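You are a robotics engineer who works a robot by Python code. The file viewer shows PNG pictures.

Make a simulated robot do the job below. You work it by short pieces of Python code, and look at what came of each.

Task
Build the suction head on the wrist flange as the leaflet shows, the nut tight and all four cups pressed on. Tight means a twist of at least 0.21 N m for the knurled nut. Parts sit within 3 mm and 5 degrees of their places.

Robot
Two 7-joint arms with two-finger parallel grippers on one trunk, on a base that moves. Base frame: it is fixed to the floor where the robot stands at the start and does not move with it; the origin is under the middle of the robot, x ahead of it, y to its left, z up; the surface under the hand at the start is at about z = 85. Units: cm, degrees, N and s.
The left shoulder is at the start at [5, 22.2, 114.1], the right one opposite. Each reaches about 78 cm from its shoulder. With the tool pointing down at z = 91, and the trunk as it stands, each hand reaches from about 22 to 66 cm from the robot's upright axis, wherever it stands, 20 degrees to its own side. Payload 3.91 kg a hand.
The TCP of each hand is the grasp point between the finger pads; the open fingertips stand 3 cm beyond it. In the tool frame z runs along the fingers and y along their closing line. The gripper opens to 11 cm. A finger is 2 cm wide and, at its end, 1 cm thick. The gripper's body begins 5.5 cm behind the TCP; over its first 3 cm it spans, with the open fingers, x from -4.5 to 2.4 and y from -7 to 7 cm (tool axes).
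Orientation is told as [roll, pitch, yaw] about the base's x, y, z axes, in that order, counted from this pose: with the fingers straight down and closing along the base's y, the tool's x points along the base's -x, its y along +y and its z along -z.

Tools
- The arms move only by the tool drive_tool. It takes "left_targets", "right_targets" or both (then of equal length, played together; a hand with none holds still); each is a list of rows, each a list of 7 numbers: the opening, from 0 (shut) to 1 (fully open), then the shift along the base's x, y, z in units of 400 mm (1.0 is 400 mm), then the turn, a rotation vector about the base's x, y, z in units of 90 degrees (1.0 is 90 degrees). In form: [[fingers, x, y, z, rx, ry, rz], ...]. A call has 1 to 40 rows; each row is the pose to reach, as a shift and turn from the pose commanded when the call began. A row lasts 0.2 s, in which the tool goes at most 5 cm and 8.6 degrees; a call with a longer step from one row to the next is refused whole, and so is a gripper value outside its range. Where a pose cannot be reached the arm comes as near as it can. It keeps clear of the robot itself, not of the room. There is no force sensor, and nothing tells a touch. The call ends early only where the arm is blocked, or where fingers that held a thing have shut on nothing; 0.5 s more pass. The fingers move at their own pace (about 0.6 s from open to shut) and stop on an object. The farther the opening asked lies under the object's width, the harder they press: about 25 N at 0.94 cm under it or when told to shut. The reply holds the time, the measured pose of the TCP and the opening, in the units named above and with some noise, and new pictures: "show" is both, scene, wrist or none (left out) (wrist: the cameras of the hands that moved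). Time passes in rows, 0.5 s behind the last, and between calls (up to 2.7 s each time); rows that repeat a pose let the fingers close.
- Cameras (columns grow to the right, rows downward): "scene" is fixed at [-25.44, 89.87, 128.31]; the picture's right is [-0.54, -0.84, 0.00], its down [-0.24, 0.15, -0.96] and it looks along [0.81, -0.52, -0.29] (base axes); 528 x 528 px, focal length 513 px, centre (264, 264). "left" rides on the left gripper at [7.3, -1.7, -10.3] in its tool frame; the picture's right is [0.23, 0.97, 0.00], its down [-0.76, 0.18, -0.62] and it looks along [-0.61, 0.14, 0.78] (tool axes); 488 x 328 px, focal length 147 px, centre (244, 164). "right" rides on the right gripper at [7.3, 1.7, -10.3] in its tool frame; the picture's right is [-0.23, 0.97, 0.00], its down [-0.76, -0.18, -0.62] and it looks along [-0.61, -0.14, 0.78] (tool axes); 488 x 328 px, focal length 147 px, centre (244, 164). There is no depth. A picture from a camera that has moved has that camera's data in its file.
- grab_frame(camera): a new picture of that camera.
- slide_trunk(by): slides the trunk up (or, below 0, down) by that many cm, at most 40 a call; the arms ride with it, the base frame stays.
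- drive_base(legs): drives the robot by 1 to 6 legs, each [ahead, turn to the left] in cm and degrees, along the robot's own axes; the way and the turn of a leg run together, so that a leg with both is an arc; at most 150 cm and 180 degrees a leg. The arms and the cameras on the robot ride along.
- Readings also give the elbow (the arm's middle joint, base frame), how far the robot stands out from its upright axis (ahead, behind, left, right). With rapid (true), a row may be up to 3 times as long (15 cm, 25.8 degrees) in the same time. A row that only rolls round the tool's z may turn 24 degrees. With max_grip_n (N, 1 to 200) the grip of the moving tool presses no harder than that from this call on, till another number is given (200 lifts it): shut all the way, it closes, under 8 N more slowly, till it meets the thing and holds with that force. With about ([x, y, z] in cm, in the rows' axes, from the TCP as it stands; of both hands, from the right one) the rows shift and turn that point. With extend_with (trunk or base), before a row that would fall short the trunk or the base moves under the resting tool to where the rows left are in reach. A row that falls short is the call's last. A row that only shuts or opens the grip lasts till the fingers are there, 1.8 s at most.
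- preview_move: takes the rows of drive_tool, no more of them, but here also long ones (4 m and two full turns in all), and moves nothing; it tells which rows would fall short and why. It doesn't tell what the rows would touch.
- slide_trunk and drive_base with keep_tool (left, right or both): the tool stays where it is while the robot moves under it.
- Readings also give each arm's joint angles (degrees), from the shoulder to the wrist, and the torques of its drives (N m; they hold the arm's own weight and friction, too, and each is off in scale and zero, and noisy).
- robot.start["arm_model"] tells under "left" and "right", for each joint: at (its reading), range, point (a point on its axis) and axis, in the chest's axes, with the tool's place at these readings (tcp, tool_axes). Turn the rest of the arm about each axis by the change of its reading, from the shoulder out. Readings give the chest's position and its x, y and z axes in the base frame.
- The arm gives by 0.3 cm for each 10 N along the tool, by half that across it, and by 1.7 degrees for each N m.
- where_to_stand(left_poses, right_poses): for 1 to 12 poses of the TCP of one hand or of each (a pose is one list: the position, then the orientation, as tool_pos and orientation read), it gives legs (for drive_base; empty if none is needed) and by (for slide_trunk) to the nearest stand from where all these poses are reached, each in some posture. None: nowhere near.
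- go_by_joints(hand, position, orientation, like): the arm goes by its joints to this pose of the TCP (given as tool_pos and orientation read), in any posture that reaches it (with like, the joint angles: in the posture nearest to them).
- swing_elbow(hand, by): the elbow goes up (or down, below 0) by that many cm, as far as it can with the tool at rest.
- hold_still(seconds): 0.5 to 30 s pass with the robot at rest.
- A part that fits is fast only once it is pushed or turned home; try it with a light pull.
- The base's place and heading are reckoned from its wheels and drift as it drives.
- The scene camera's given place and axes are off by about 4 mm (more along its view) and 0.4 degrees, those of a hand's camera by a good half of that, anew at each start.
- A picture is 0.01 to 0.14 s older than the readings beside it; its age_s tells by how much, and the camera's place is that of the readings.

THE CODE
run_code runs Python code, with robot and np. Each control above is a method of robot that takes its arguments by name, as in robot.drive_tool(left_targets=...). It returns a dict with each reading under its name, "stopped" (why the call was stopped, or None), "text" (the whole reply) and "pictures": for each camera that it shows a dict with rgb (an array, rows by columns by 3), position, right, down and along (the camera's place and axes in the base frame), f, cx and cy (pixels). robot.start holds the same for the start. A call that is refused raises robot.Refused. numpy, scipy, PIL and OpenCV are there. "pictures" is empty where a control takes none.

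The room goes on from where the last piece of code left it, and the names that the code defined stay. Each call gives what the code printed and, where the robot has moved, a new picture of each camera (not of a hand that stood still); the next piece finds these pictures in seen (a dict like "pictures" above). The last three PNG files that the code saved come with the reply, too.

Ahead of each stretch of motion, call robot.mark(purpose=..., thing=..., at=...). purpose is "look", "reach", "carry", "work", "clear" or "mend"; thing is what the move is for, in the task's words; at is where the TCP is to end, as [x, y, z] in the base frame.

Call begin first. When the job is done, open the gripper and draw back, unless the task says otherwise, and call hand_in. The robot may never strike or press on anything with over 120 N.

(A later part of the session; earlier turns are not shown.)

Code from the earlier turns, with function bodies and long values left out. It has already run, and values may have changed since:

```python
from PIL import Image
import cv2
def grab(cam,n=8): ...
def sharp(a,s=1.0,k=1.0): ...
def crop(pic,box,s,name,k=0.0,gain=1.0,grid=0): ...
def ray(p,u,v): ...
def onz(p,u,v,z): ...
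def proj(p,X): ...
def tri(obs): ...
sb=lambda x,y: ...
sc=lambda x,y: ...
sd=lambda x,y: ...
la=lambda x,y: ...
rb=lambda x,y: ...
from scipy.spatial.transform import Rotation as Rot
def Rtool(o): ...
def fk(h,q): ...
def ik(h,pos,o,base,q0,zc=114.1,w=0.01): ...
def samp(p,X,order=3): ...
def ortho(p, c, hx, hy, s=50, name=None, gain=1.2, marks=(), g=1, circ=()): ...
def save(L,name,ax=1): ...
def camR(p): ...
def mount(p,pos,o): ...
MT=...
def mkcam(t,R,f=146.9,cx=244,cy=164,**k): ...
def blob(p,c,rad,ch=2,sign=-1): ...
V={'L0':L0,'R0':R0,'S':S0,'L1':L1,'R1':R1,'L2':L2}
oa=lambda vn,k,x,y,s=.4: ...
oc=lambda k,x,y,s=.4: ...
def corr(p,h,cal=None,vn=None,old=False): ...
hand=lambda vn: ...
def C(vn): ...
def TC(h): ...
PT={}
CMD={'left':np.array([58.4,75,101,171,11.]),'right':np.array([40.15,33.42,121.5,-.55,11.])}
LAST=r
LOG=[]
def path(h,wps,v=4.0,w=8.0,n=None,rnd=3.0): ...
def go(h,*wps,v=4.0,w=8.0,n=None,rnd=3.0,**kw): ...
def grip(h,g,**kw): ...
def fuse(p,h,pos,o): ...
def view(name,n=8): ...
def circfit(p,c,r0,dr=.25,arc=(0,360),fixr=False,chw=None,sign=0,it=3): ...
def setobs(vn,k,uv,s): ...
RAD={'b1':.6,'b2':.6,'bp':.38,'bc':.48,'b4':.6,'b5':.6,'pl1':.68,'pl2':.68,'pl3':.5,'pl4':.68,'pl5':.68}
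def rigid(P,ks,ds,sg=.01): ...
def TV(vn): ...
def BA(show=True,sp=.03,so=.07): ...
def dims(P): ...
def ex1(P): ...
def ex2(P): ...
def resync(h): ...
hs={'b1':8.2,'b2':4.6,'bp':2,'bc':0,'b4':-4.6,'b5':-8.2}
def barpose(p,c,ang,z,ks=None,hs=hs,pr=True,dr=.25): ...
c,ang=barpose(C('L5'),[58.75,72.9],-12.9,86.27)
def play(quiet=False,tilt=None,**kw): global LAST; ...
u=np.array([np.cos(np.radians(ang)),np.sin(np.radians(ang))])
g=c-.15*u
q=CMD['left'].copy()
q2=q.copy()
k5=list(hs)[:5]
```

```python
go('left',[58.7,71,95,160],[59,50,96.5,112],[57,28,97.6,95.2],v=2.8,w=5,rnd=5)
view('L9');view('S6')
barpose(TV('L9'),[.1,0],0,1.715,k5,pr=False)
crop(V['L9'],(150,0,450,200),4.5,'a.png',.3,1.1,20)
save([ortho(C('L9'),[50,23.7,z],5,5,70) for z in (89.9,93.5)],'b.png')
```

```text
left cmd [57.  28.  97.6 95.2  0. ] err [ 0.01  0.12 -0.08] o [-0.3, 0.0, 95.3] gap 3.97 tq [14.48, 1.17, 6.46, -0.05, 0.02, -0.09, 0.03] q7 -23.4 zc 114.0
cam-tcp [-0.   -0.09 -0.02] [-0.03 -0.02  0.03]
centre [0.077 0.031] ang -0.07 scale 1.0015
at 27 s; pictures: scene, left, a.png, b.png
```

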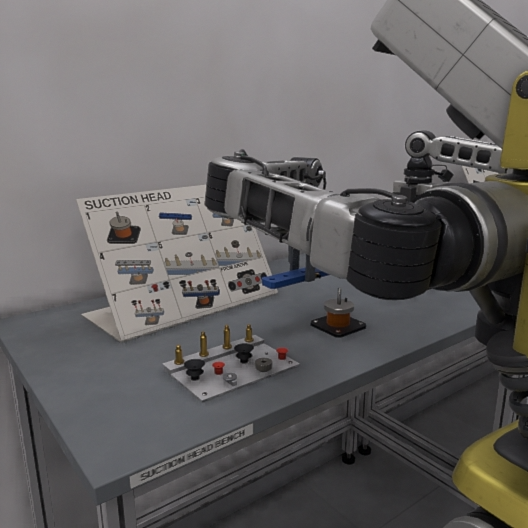

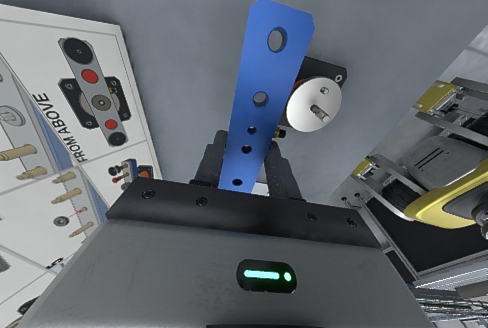

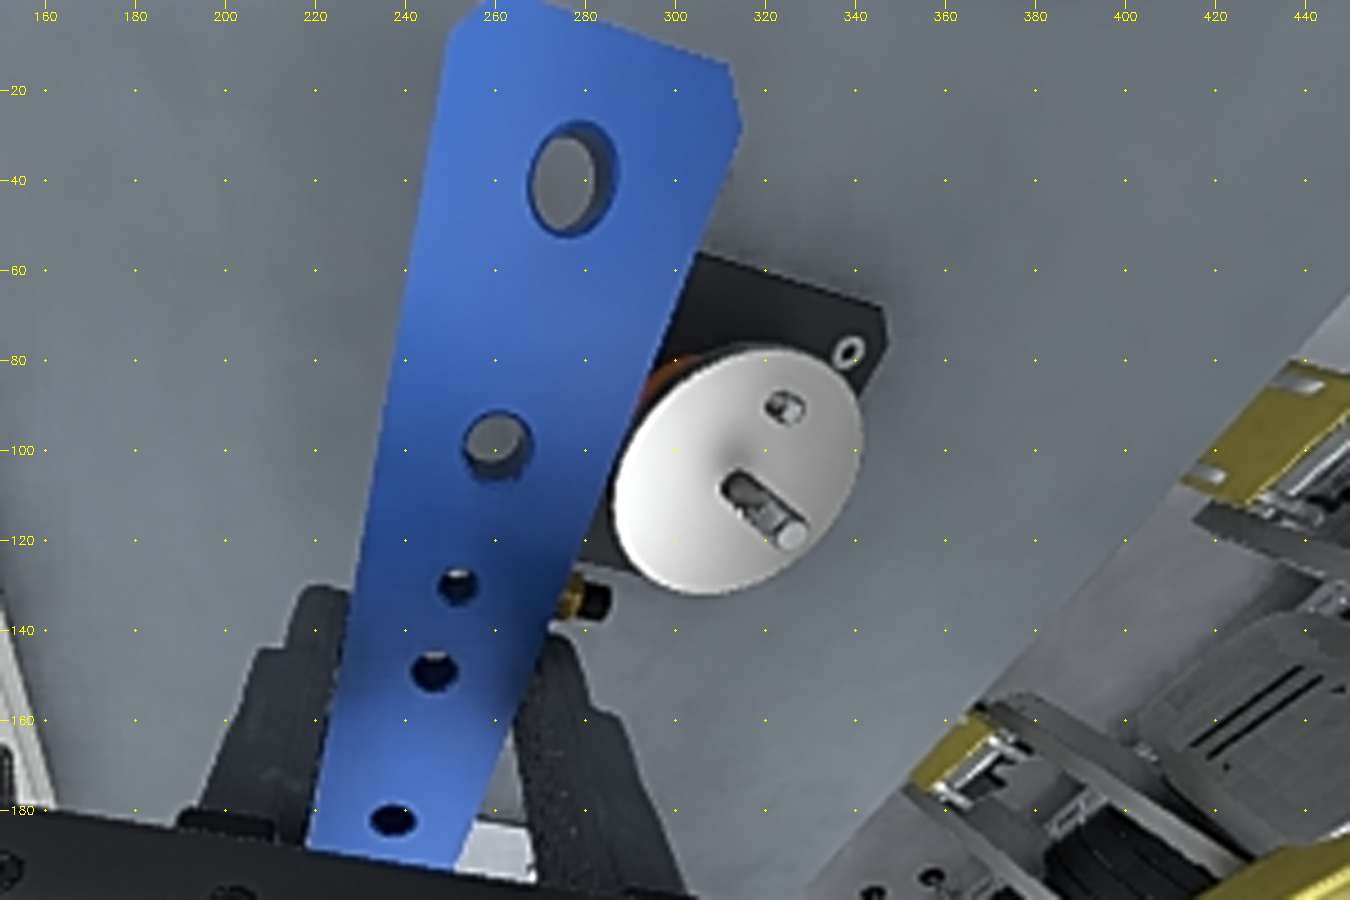

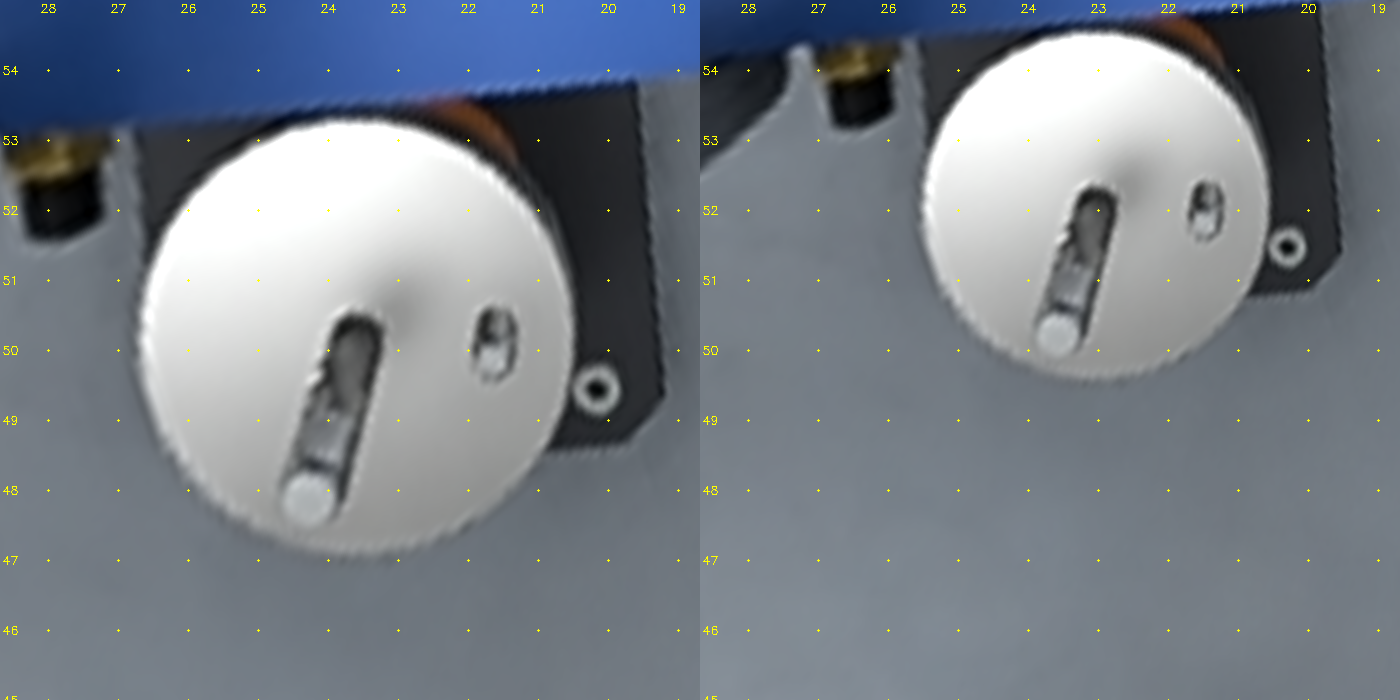

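```python
for vn in ('L0','L1','R1','L9'):
    c,rr,e=circfit(C(vn),[50.2,23.6,89.9],3.12,.45,chw=[1,1,1],sign=-1);print(vn,c,rr,e);setobs(vn,'disc',proj(C(vn),c),.15 if vn=='L9' else .25)
setobs('S','disc',sc(352,313)[1:],.4)
c,rr,e=circfit(C('L9'),[50.22,23.57,93.5],.3,.15,chw=[1,1,1],sign=-1);print('top',c,rr,e);setobs('L9','stud_top',proj(C('L9'),c),.3)
setobs('L9','fl_s2',(150+848/4.5,353/4.5),.3)
o5=lambda k,x,y,s=.35:setobs('L5',k,(110+x/4.5,y/4.5),s)
o5('tray_c3',1355,350);o5('tray_c2',765,808);o5('tray_c1',1238,692);o5('tray_s2',787,788);o5('washer',909,755);o5('nut',1092,722,.5);o5('red1',1251,651,.5);o5('red2',912,694,.5)
BA(('disc','stud','fl','tray_c','bc'),sp=.04)
save([ortho(C('L9'),PT['disc'],3.5,3.5,110,g=.5,circ=[(*PT['disc'][:2],.4),(*(PT['disc'][:2]+2*np.array([np.sin(np.radians(5.2)),-np.cos(np.radians(5.2))])),.3)]),ortho(C('L9'),[50.2,23.6,85.55],3.5,5,110)],'a.png')
d=PT['tray_c2']-PT['tray_c1'];print('tray',np.degrees(np.arctan2(d[1],d[0])));d=PT['pl1']-PT['pl5'];print('plate',np.degrees(np.arctan2(d[1],d[0])))
a=crop(V['L9'],(0,0,180,260),5,'b.png',.3,1.2);Image.fromarray(np.rot90(a,-1)).save('b.png')
```

```text
L0 [50.148 23.619 89.9  ] 3.164723741176817 0.04425666179275334
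L1 [50.174 23.475 89.9  ] 3.1310007029360962 0.03555164258649701
R1 [50.059 23.504 89.9  ] 3.1993531789002962 0.018455414630880407
L9 [50.175 23.599 89.9  ] 3.095395971113319 0.008953809417236558
top [50.215 23.585 93.5  ] 0.29118386510434857 0.011754822225905986
rms 0.41788465225757554 11
left [-0.086 -0.265 -0.037  0.169 -0.391  0.1  ] [0.02 0.08 0.1  0.08 0.06 0.07]
right [ 0.023 -0.106  0.229 -0.057 -0.168  0.002] [0.03 0.08 0.1  0.1  0.08 0.08]
scene [ 0.228  0.023  0.429  0.09  -0.417 -0.008] [0.19 0.25 0.15 0.14 0.1  0.11]
drift [-0.68   0.537  0.458] [0.07 0.07 0.09]
fin [0.957 2.87 ] [0.02 0.12]
bc [59.308 74.489 86.304] [0.04 0.03 0.13] S[-0.1  0.2] R0[ 0.1 -0.3] L1[-0.1  0. ] R1[-0.1  0. ] L2[-0.  0.] L3[-0. -0.]
disc [50.145 23.576 89.884] [0.05 0.04 0.13] L0[-0.1 -0.1] L1[ 0.2 -0.1] R1[0.2 0.1] L9[ 0. -0.] S[-0.1 -0.2]
fl_s1 [46.645 26.622 85.748] [0.12 0.12 0.17] S[0.1 0.1] L0[0. 0.] R0[ 0.2 -0.2] L2[ 0.2 -0.2]
fl_s2 [47.142 20.002 85.846] [0.08 0.05 0.17] S[ 0.4 -0.2] L0[ 0.2 -0. ] R0[ 0.3 -0.3] L9[-0. -0.]
fl_s3 [53.131 27.205 85.756] [0.13 0.15 0.18] S[ 0.1 -0.2] L0[ 0.2 -0.1] L2[-0.  -0.1]
stud_base [50.068 23.575 89.882] [0.33 0.26 0.27] S[0. 0.] L0[0. 0.]
stud_top [50.08  23.6   93.324] [0.09 0.05 0.17] S[0.2 0.4] L0[-0.5  0.7] L9[-0.  0.]
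tray_c1 [40.133 40.65  85.378] [0.05 0.05 0.13] S[ 0. -0.] L0[-0.1 -0.4] R0[0.1 0.1] L1[-0.1 -0.1] R1[0.2 0.1] L2[-0. -0.] L5[-0. -0.]
tray_c2 [38.304 60.536 85.344] [0.05 0.05 0.13] S[-0.2 -0.1] L0[0.6 0.1] R0[-0.1 -0.4] L1[-0.1  0.1] R1[-0.2  0.1] L2[-0.  -0.2] L5[0.2 0.1]
tray_c3 [53.527 41.829 86.184] [0.05 0.05 0.13] S[ 0.1 -0.6] L0[-0.4  0. ] R0[-0.1 -0.1] R1[ 0.4 -0.4] L2[-0.4  0. ] L5[-0.  -0.2]
tray 95.25713054522467
plate 95.17618387029347
at 27 s; pictures: a.png, b.png
```

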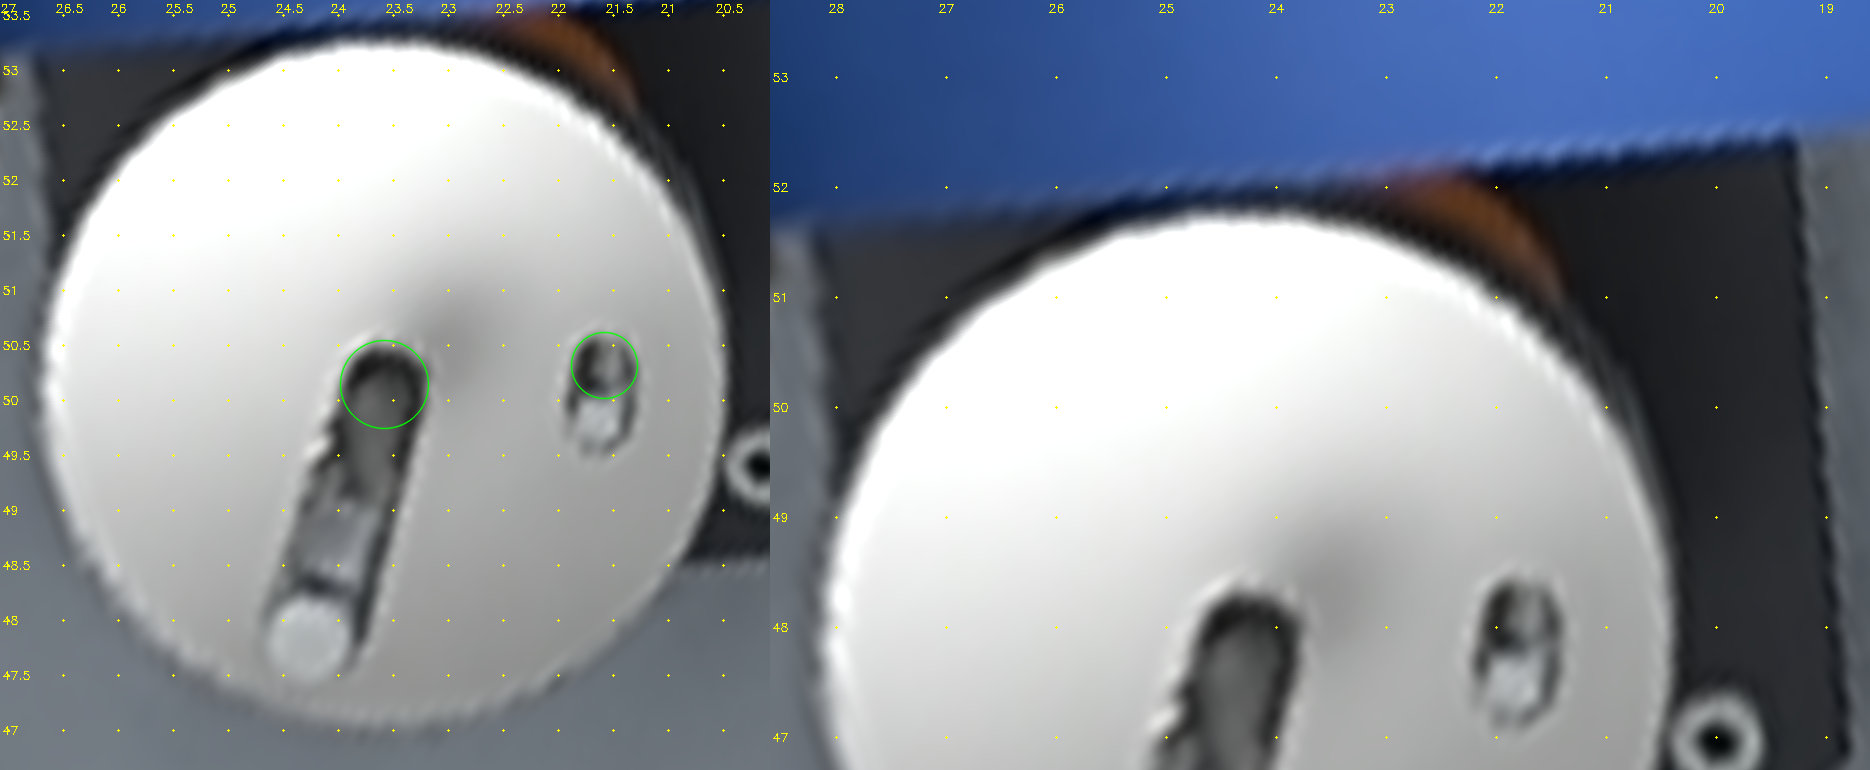

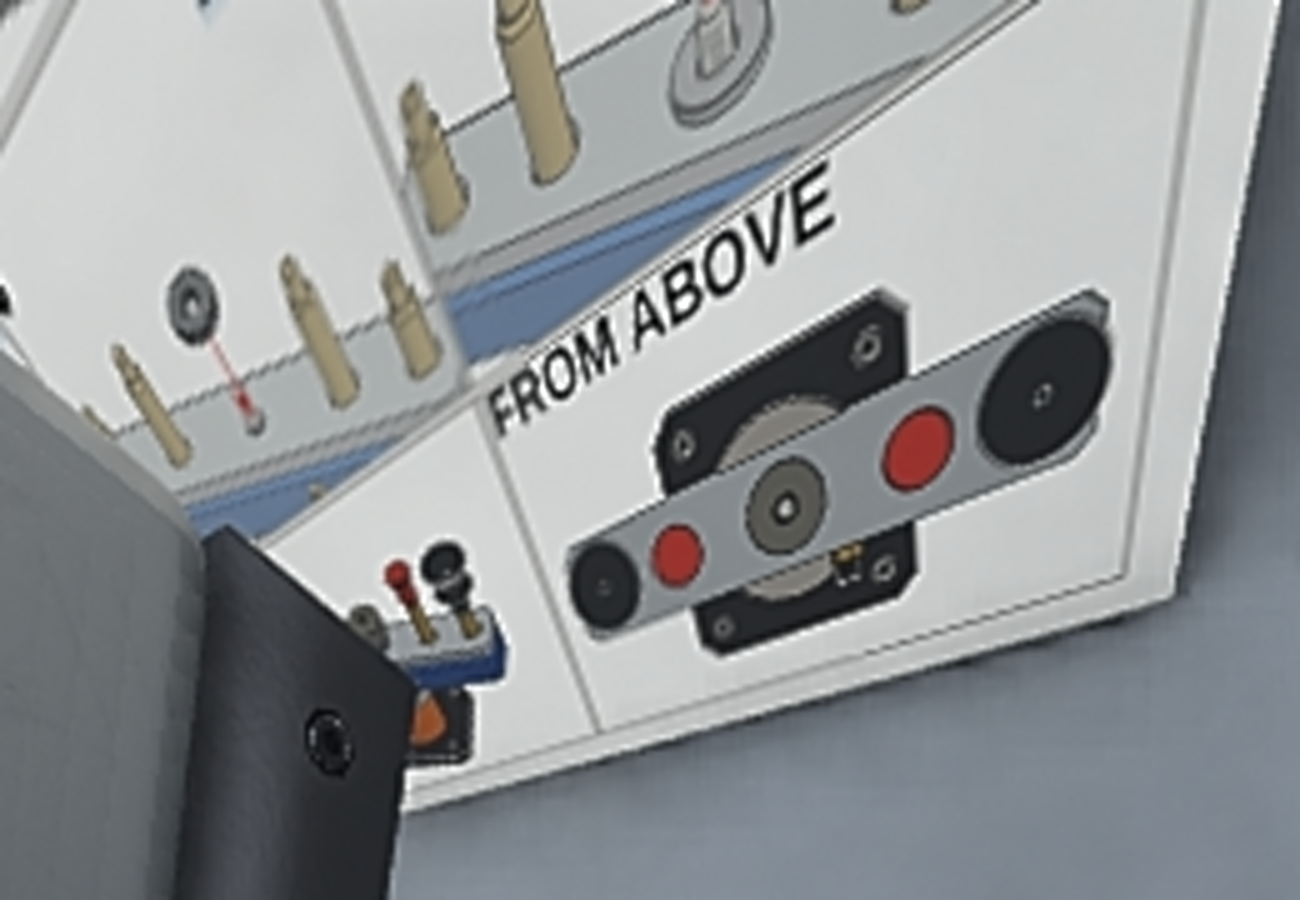

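```python
go('left',[50.16,23.62,97.3,95.0],v=2.2,tilt={'left':[.2,0]})
view('L10');view('S7')
def t2w(vn,X):
    q=C(vn);t=TC(hand(vn));return q['position']+camR(q)@camR(t).T@(np.array(X,float)-t['position'])
def w2t(vn,X):
    q=C(vn);t=TC(hand(vn));return t['position']+camR(t)@camR(q).T@(np.array(X,float)-q['position'])
cb,ab=barpose(TV('L10'),[.1,0],0,1.70,k5,pr=False)
print('bar hole bottom',t2w('L10',[*cb,3.1]))
print(circfit(C('L10'),PT['disc'],3.097,.3,arc=(-38,48),fixr=True,chw=[1,1,1],sign=-1))
save([ortho(C('L10'),PT['disc'],5,5,70,circ=[(*PT['disc'][:2],3.1)]),ortho(C('L10'),[50.2,23.6,85.8],5,5,70)],'a.png')
crop(V['S7'],(285,250,395,340),9,'b.png',.4,1.5,10);
```

```text
left cmd [50.16 23.62 97.3  95.    0.  ] err [ 0.01 -0.03 -0.03] o [-0.3, 0.0, 95.3] gap 3.97 tq [13.24, 1.62, 7.07, -0.13, 0.07, 0.05, 0.01] q7 -8.3 zc 113.93
cam-tcp [-0.09  0.03 -0.03] [-0.15  0.05  0.02]
centre [0.09  0.035] ang -0.11 scale 0.9991
bar hole bottom [50.141 23.501 94.165]
(array([50.138, 23.439, 89.884]), 3.097, np.float64(0.0133730133651635))
at 29 s; pictures: scene, left, a.png, b.png
```

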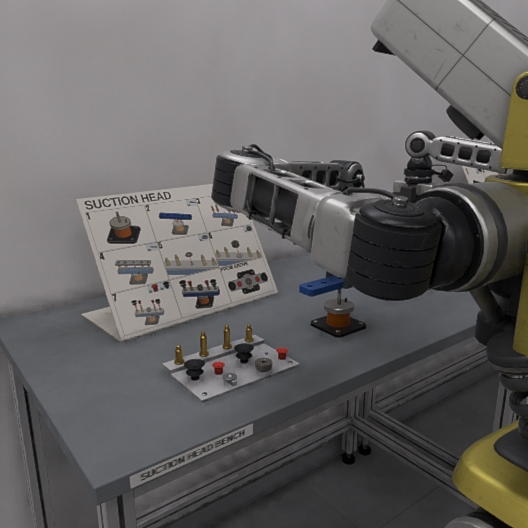

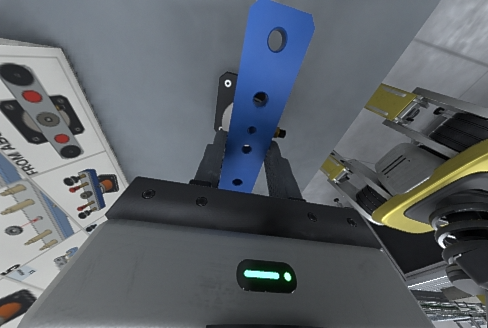

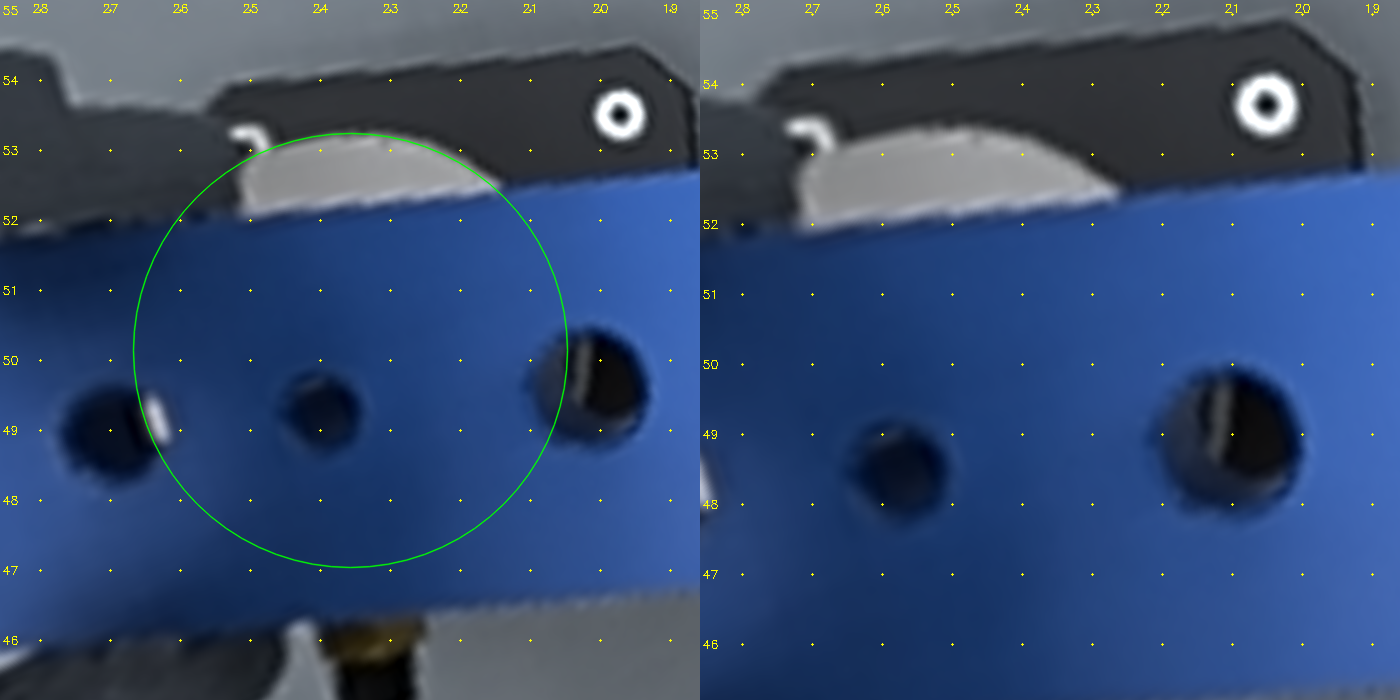

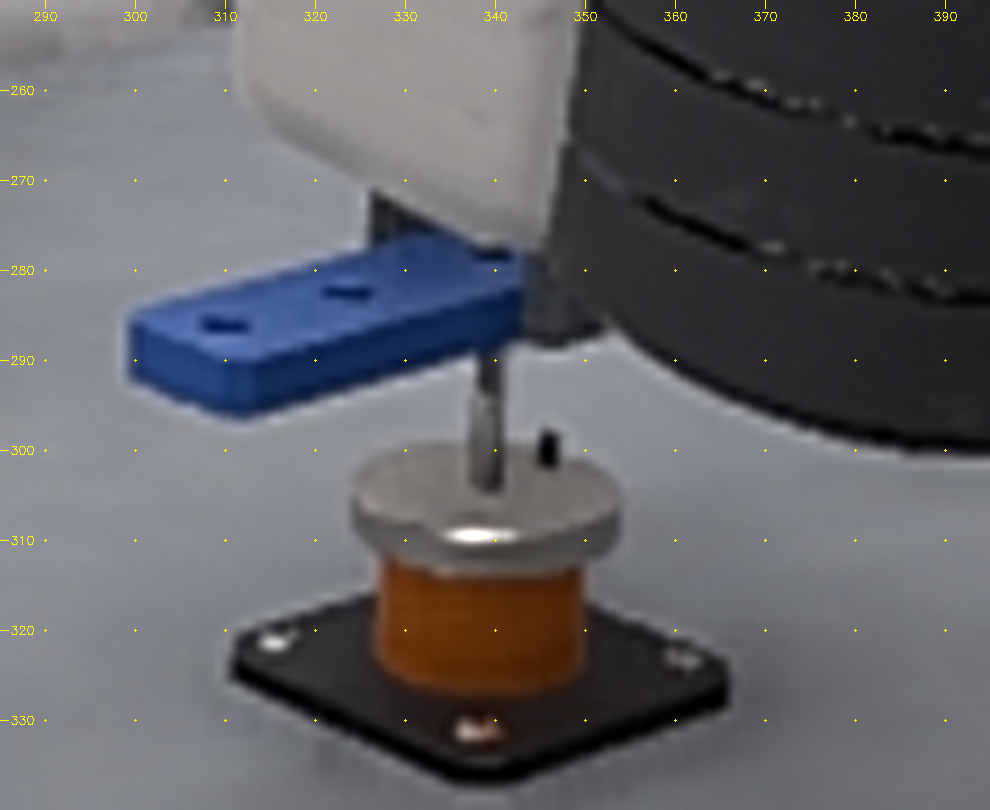

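```python
go('left',[50.16,23.59,95.9,94.9],v=.5)
view('L11')
cb,ab=barpose(TV('L11'),[.1,0],0,1.70,['b1','b2','bp','b4'],pr=False)
print('bar hole bottom',t2w('L11',[*cb,3.1]))
print(circfit(C('L11'),PT['disc'],3.097,.3,arc=(-38,40),fixr=True,chw=[1,1,1],sign=-1))
save([ortho(C('L11'),PT['disc'],5,5,70,circ=[(*PT['disc'][:2],3.1)]),ortho(C('L11'),[50.2,23.6,85.8],5,5,70)],'a.png')
```

```text
left cmd [50.16 23.59 95.9  94.9   0.  ] err [ 0.07 -0.04  0.  ] o [-0.3, 0.0, 95.3] gap 3.97 tq [12.43, 0.85, 6.56, -0.72, -0.02, -0.05, -0.02] q7 -8.2 zc 113.93
cam-tcp [-0.04 -0.05 -0.05] [-0.12  0.   -0.05]
centre [0.114 0.036] ang -0.09 scale 0.9966
bar hole bottom [50.213 23.42  92.791]
(array([50.193, 23.439, 89.884]), 3.097, np.float64(0.0058027714711139655))
at 30 s; pictures: scene, left, a.png
```

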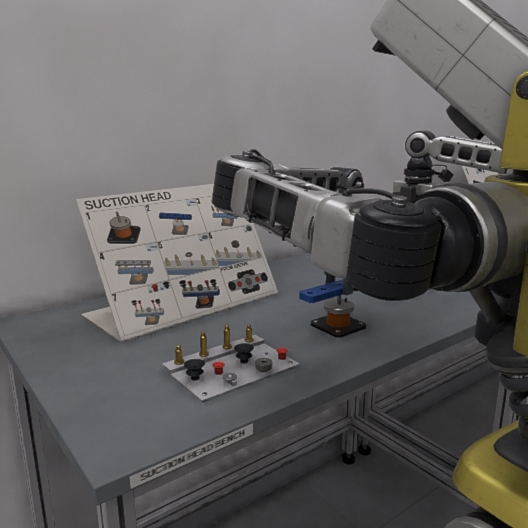

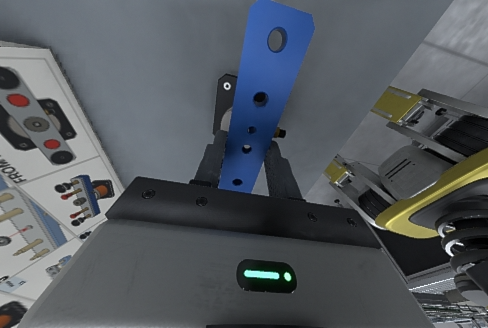

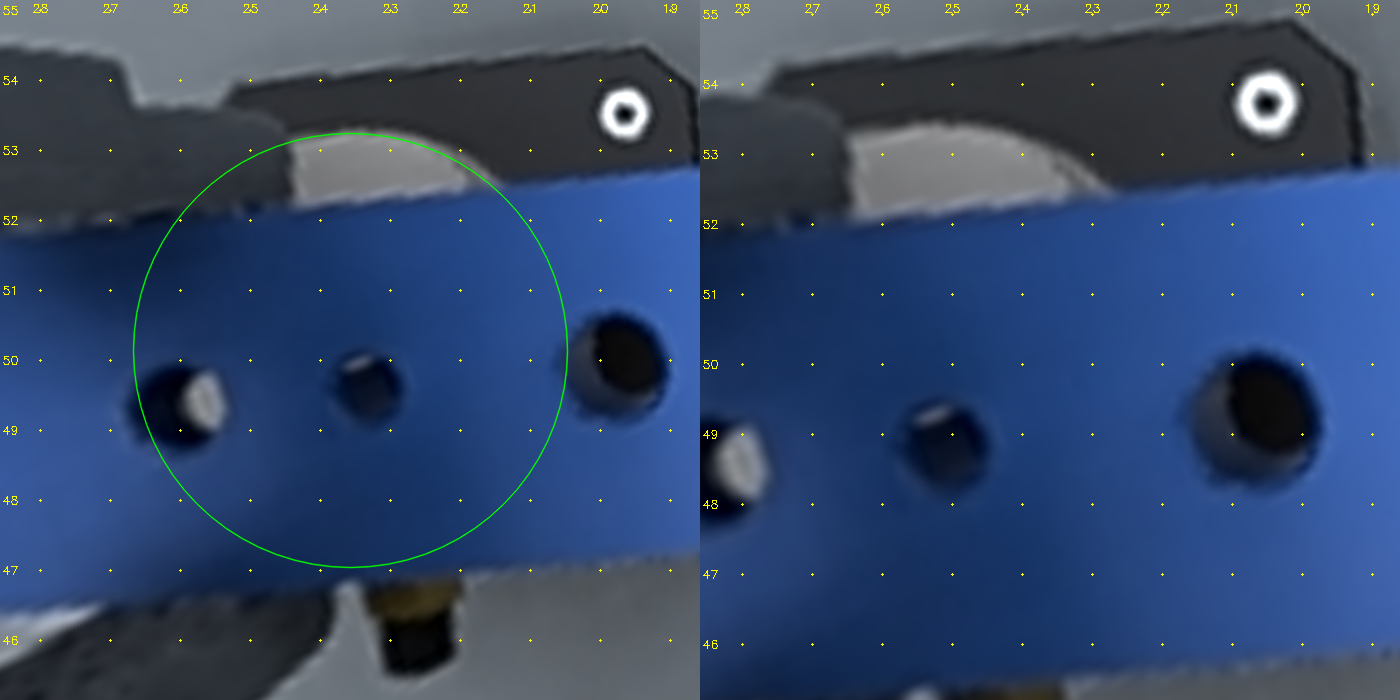

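```python
go('left',[50.16,23.59,92.95,94.8],v=.7)
view('L12');view('S8')
cb,ab=barpose(TV('L12'),[.1,0],0,1.70,['b1','b2','bp','b4'],pr=False)
barpose(C('L12'),[50.17,23.47],-85,91.3,['b1','b2','bp','b4'])
ortho(C('L12'),[50.2,22,91.3],4,8,70,'a.png')
crop(V['S8'],(285,260,395,350),9,'b.png',.4,1.5,10);
```

```text
left cmd [50.16 23.59 92.95 94.8   0.  ] err [-0.03  0.01 -0.05] o [-0.3, 0.1, 94.9] gap 3.97 tq [11.72, 1.15, 6.41, -0.21, -0.01, -0.15, -0.11] q7 -8.5 zc 113.94
cam-tcp [-0.01 -0.03  0.15] [0.01 0.12 0.  ]
centre [0.105 0.015] ang -0.03 scale 0.9975
  b1 [50.835 15.363 91.3  ] 0.618 0.004
  b2 [50.531 18.886 91.3  ] 0.55 0.011
  bp [50.334 21.452 91.3  ] 0.337 0.007
  b4 [49.742 27.998 91.3  ] 0.544 0.014
centre [50.143 23.443] ang -85.07 scale 0.9913
at 32 s; pictures: scene, left, a.png, b.png
```

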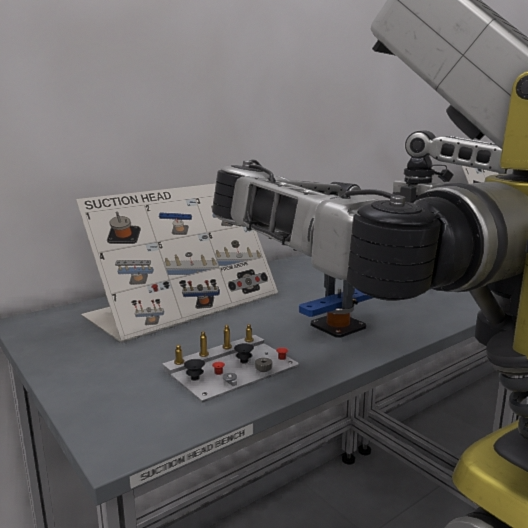

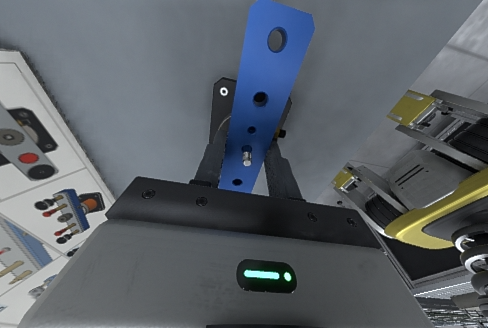

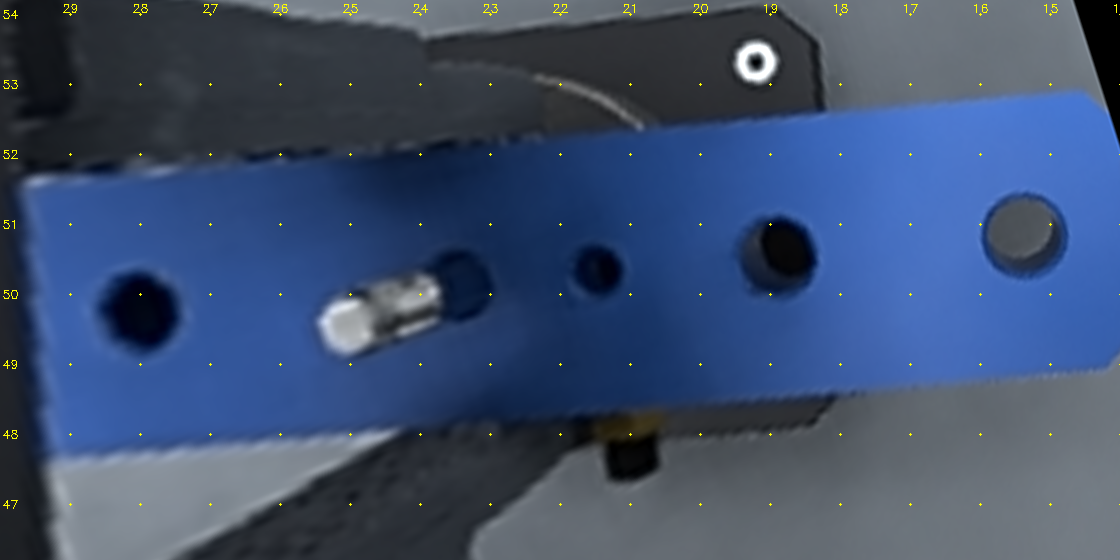

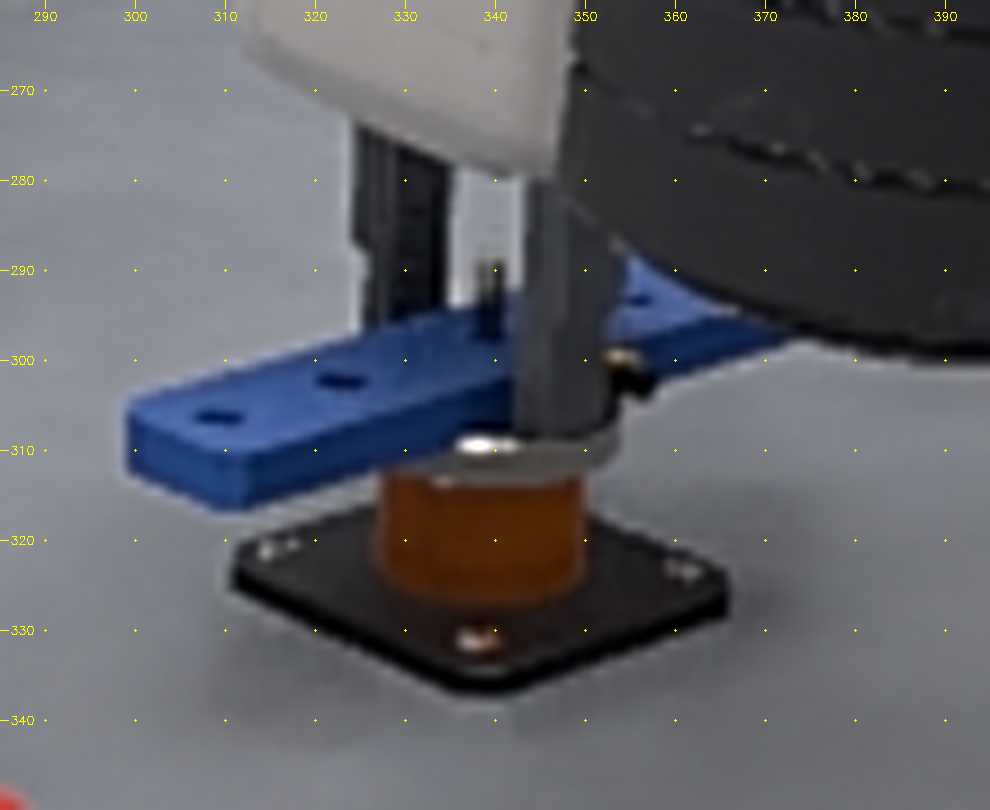

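```python
YAW=95.0
q=CMD['left'].copy();q[2]=92.82;q2=q.copy();q2[4]=5.2;q2[2]=92.95
play(left=[q,q2,q2])
for i in range(1,5): print(i,PT['st%d'%i],PT['st%db'%i])
robot.mark(purpose="reach",thing="first short brass stem",at=[51.85,44.2,89.75])
go('left',[50.16,23.59,98.0,94.8,5.2],[51.5,38,98,YAW,3.2],[51.85,44.2,95,YAW,2.8],v=3.5,rnd=2,tilt={'left':[.15,0]})
view('L13');view('S9')
crop(V['L13'],(170,70,370,200),7,'a.png',.3,1.1,10)
ortho(C('L13'),[48,49,86.4],9,11,55,'b.png')
crop(V['S9'],(285,260,395,350),9,'c.png',.4,1.5,10);
```

```text
left cmd [50.16 23.59 92.95 94.8   5.2 ] err [-0.01  0.   -0.04] o [-0.5, -0.3, 94.8] gap 5.16 tq [10.97, 0.23, 5.54, -0.16, 0.08, -0.02, -0.02] q7 -8.4 zc 113.94
1 [51.795 44.227 89.392] [51.865 44.219 86.321]
2 [51.302 49.177 90.59 ] [51.397 49.232 86.348]
3 [50.924 54.13  90.555] [50.945 54.213 86.293]
4 [50.425 59.096 89.365] [50.489 59.218 86.31 ]
left cmd [51.85 44.2  95.   95.    2.8 ] err [-0.07  0.03  0.01] o [-0.2, -0.2, 95.0] gap 2.86 tq [11.35, -0.2, 6.19, -0.09, 0.1, 0.11, 0.03] q7 -25.9 zc 114.08
cam-tcp [ 0.07 -0.22 -0.08] [0.11 0.03 0.03]
at 35 s; pictures: scene, left, a.png, b.png, c.png
```

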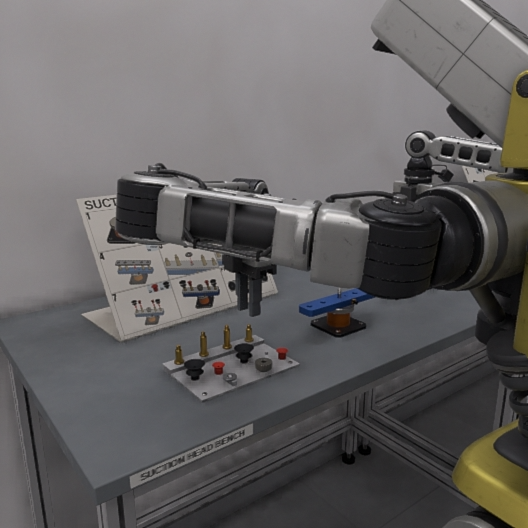

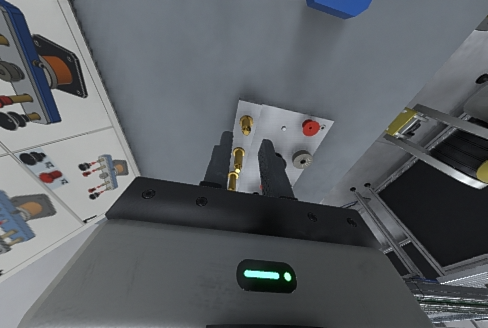

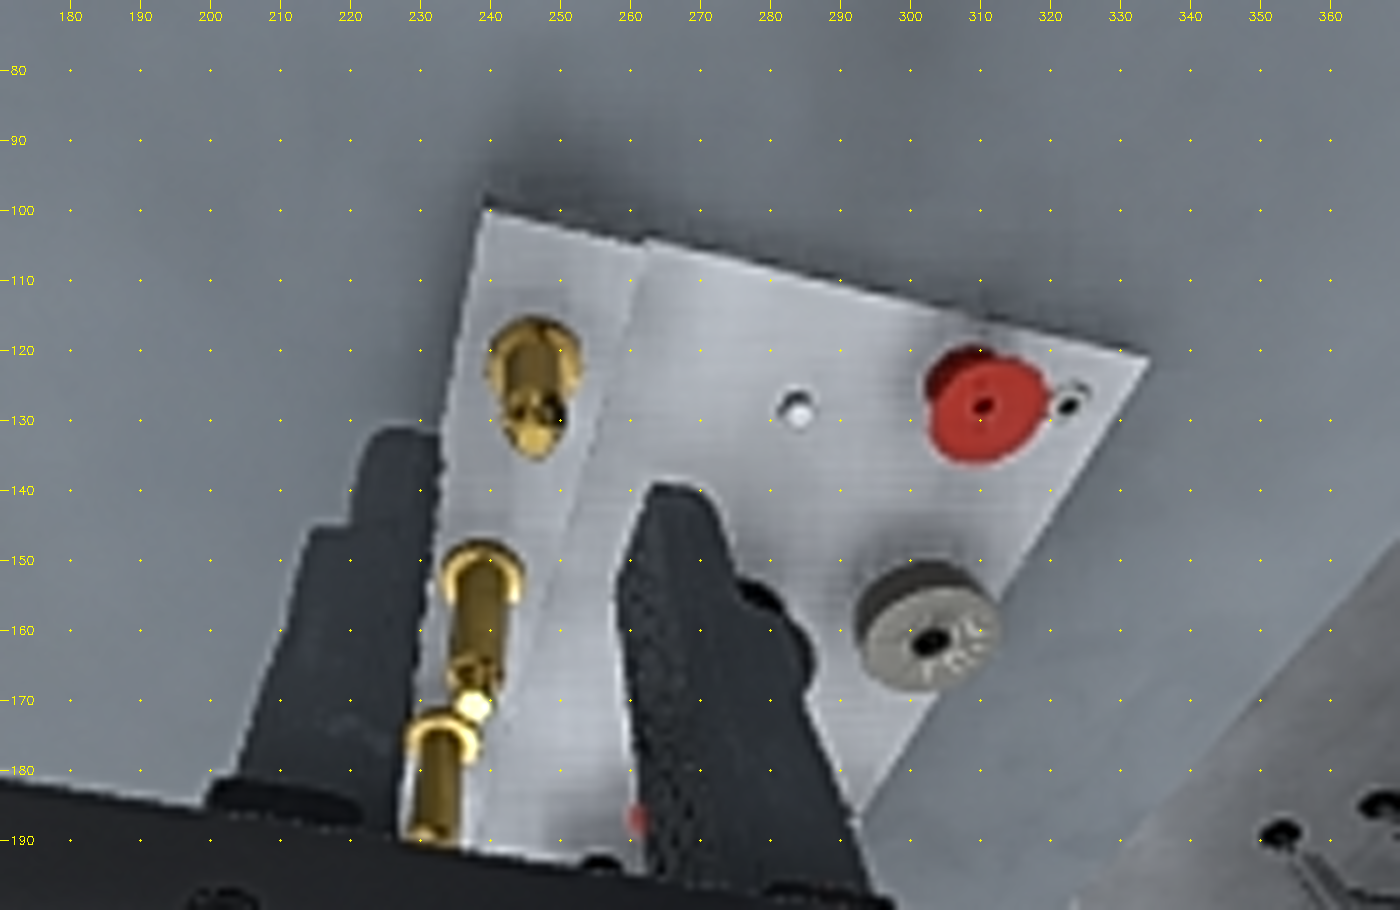

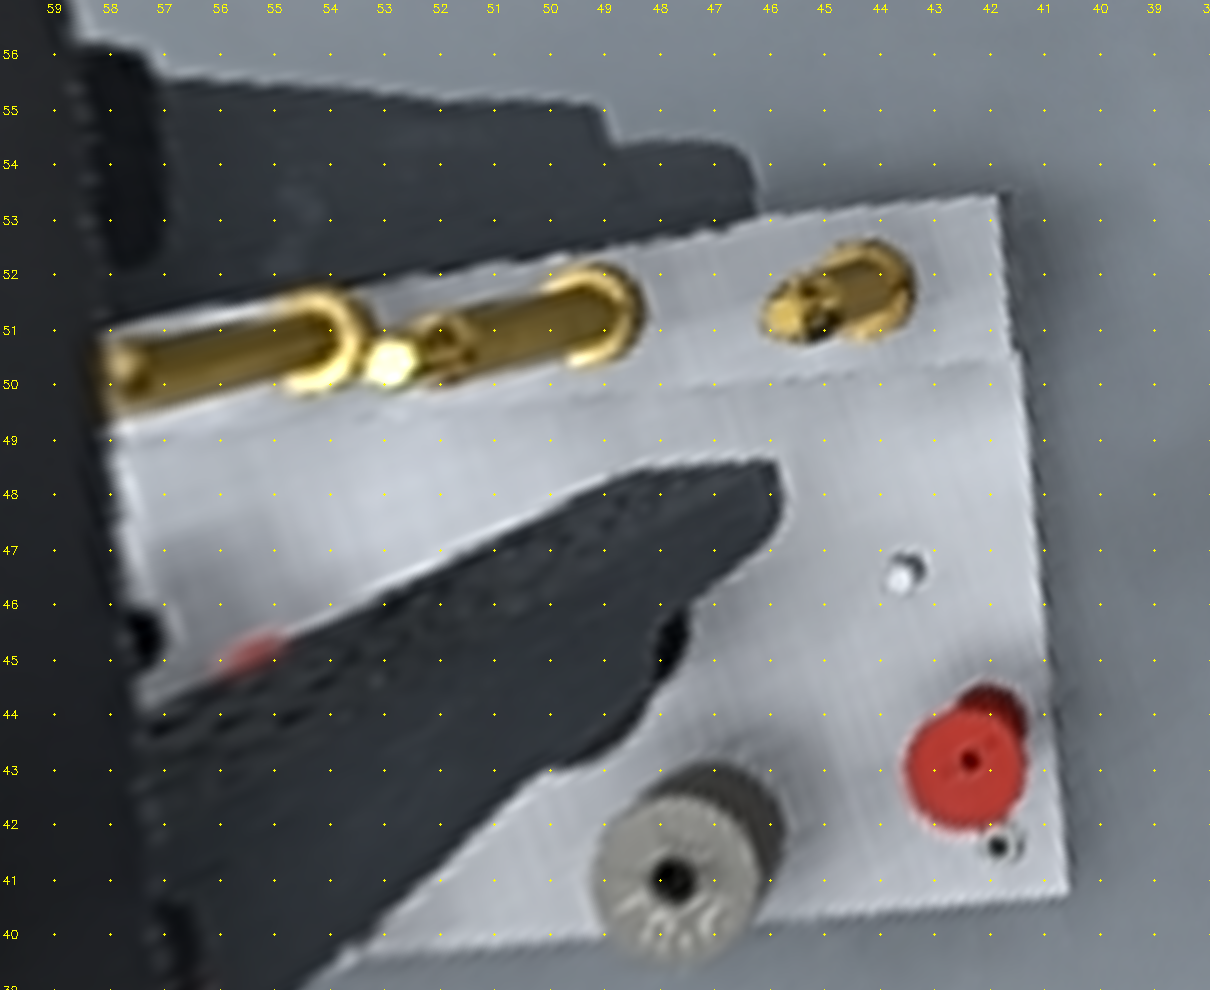

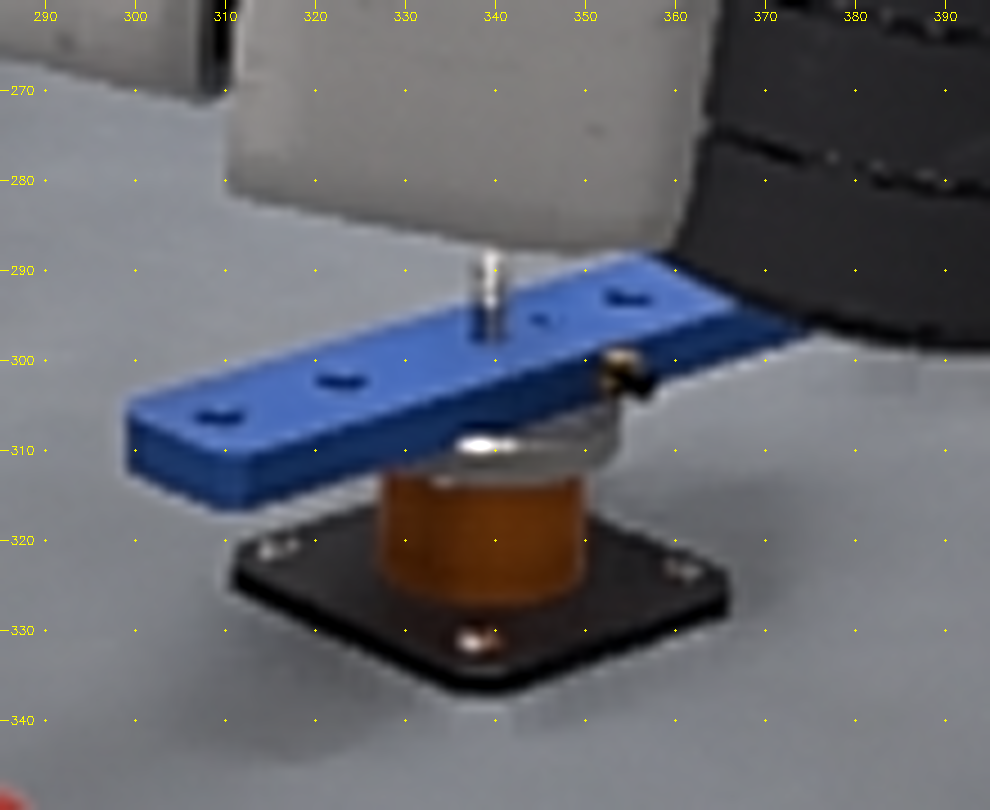

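```python
def fuse(p,h,pos,o,cmd=None,pr=False):
    if 'raw' not in p: p['raw']=(p['position'].copy(),camR(p))
    t,R=p['raw'];Rt=Rot.from_matrix([Rtool(o),R@MT[h][1].T]).mean().as_matrix()
    dp=t-Rt@MT[h][0]-pos;tcp=np.array(pos)+.15*dp
    if cmd is not None and np.linalg.norm(cmd[:3]-tcp)<.16: tcp=.6*tcp+.4*cmd[:3]
    R2=Rt@MT[h][1];p.update(position=tcp+Rt@MT[h][0],right=R2[:,0],down=R2[:,1],along=R2[:,2],tcp=tcp,Rt=Rt,rd=(pos,o))
def view(name,n=8):
    h=hand(name);p=grab(h,n)
    if h!='scene': p['cmd']=CMD[h].copy();fuse(p,h,LAST[h+'_tool_pos'],LAST[h+'_orientation'],p['cmd']);p['gap']=LAST[h+'_finger_gap']
    V[name]=p;return C(name)
fuse(V['L13'],'left',LAST['left_tool_pos'],LAST['left_orientation'],CMD['left']);fuse(V['L9'],'left',[57.01,28.12,97.52],[-.3,0,95.3],V['L9']['cmd'])
def ring(c,r,z,n=48):
    t=np.linspace(0,2*np.pi,n,endpoint=False);return np.c_[c[0]+r*np.cos(t),c[1]+r*np.sin(t),np.full(n,z)]
def overlay(p,items,s=12,pad=8,gain=1.2,size=None,cen=None):
    # items: (centre xyz, [(r,dz),...])
    R_=[proj(p,ring(c,r,c[2]+dz)) for c,prof in items for r,dz in prof];A=np.concatenate(R_)
    m=(A.min(0)+A.max(0))/2 if cen is None else np.array(cen);hw=(A.max(0)-A.min(0))/2+pad if size is None else np.array(size)/2
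    x0,y0=np.maximum(0,np.floor(m-hw)).astype(int);x1,y1=x0+int(2*hw[0]),y0+int(2*hw[1])
    a=np.clip(cv2.resize(p['rgbf'][y0:y1,x0:x1]*gain,None,fx=s,fy=s,interpolation=cv2.INTER_CUBIC),0,255).astype(np.uint8).copy()
    for q in R_:
        for u in q[::2]: cv2.circle(a,tuple(np.round((u-[x0,y0])*s-.5).astype(int).tolist()),1,(0,255,0),-1)
    return a
def sil(p,c,prof,box,ss=4):
    x0,y0,x1,y1=box;gx,gy=np.meshgrid(np.arange(x0,x1)+.5,np.arange(y0,y1)+.5);G=np.stack([gx,gy],-1)
    R_=[proj(p,ring(c,r,c[2]+dz,24)) for r,dz in prof];sd_=np.full(gx.shape,1e3)
    from scipy.spatial import ConvexHull
    for a,b in zip(R_[:-1],R_[1:]):
        E=ConvexHull(np.r_[a,b]).equations;sd_=np.minimum(sd_,(G@E[:,:2].T+E[:,2]).max(-1))
    return sd_
STS=[(.9,0),(.9,.3),(.6,.3),(.6,2.2),(.4,2.45),(.4,3.1),(.3,3.2)]
STL=[(r_,z+(1.2 if z>1 else 0)) for r_,z in STS]
ud=np.array([-np.sin(np.radians(5.2)),np.cos(np.radians(5.2)),0])
ST=[np.array([51.77,44.22,86.17])+5*i*ud for i in range(4)]
it=[(ST[i],[STS,STL,STL,STS][i]) for i in range(4)]
Image.fromarray(overlay(C('L13'),it[:3],12)).save('a.png');Image.fromarray(overlay(C('L5'),it,10)).save('b.png');Image.fromarray(overlay(C('S'),it,14,gain=1.5)).save('c.png')
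```

```text
at 35 s; pictures: a.png, b.png, c.png
```

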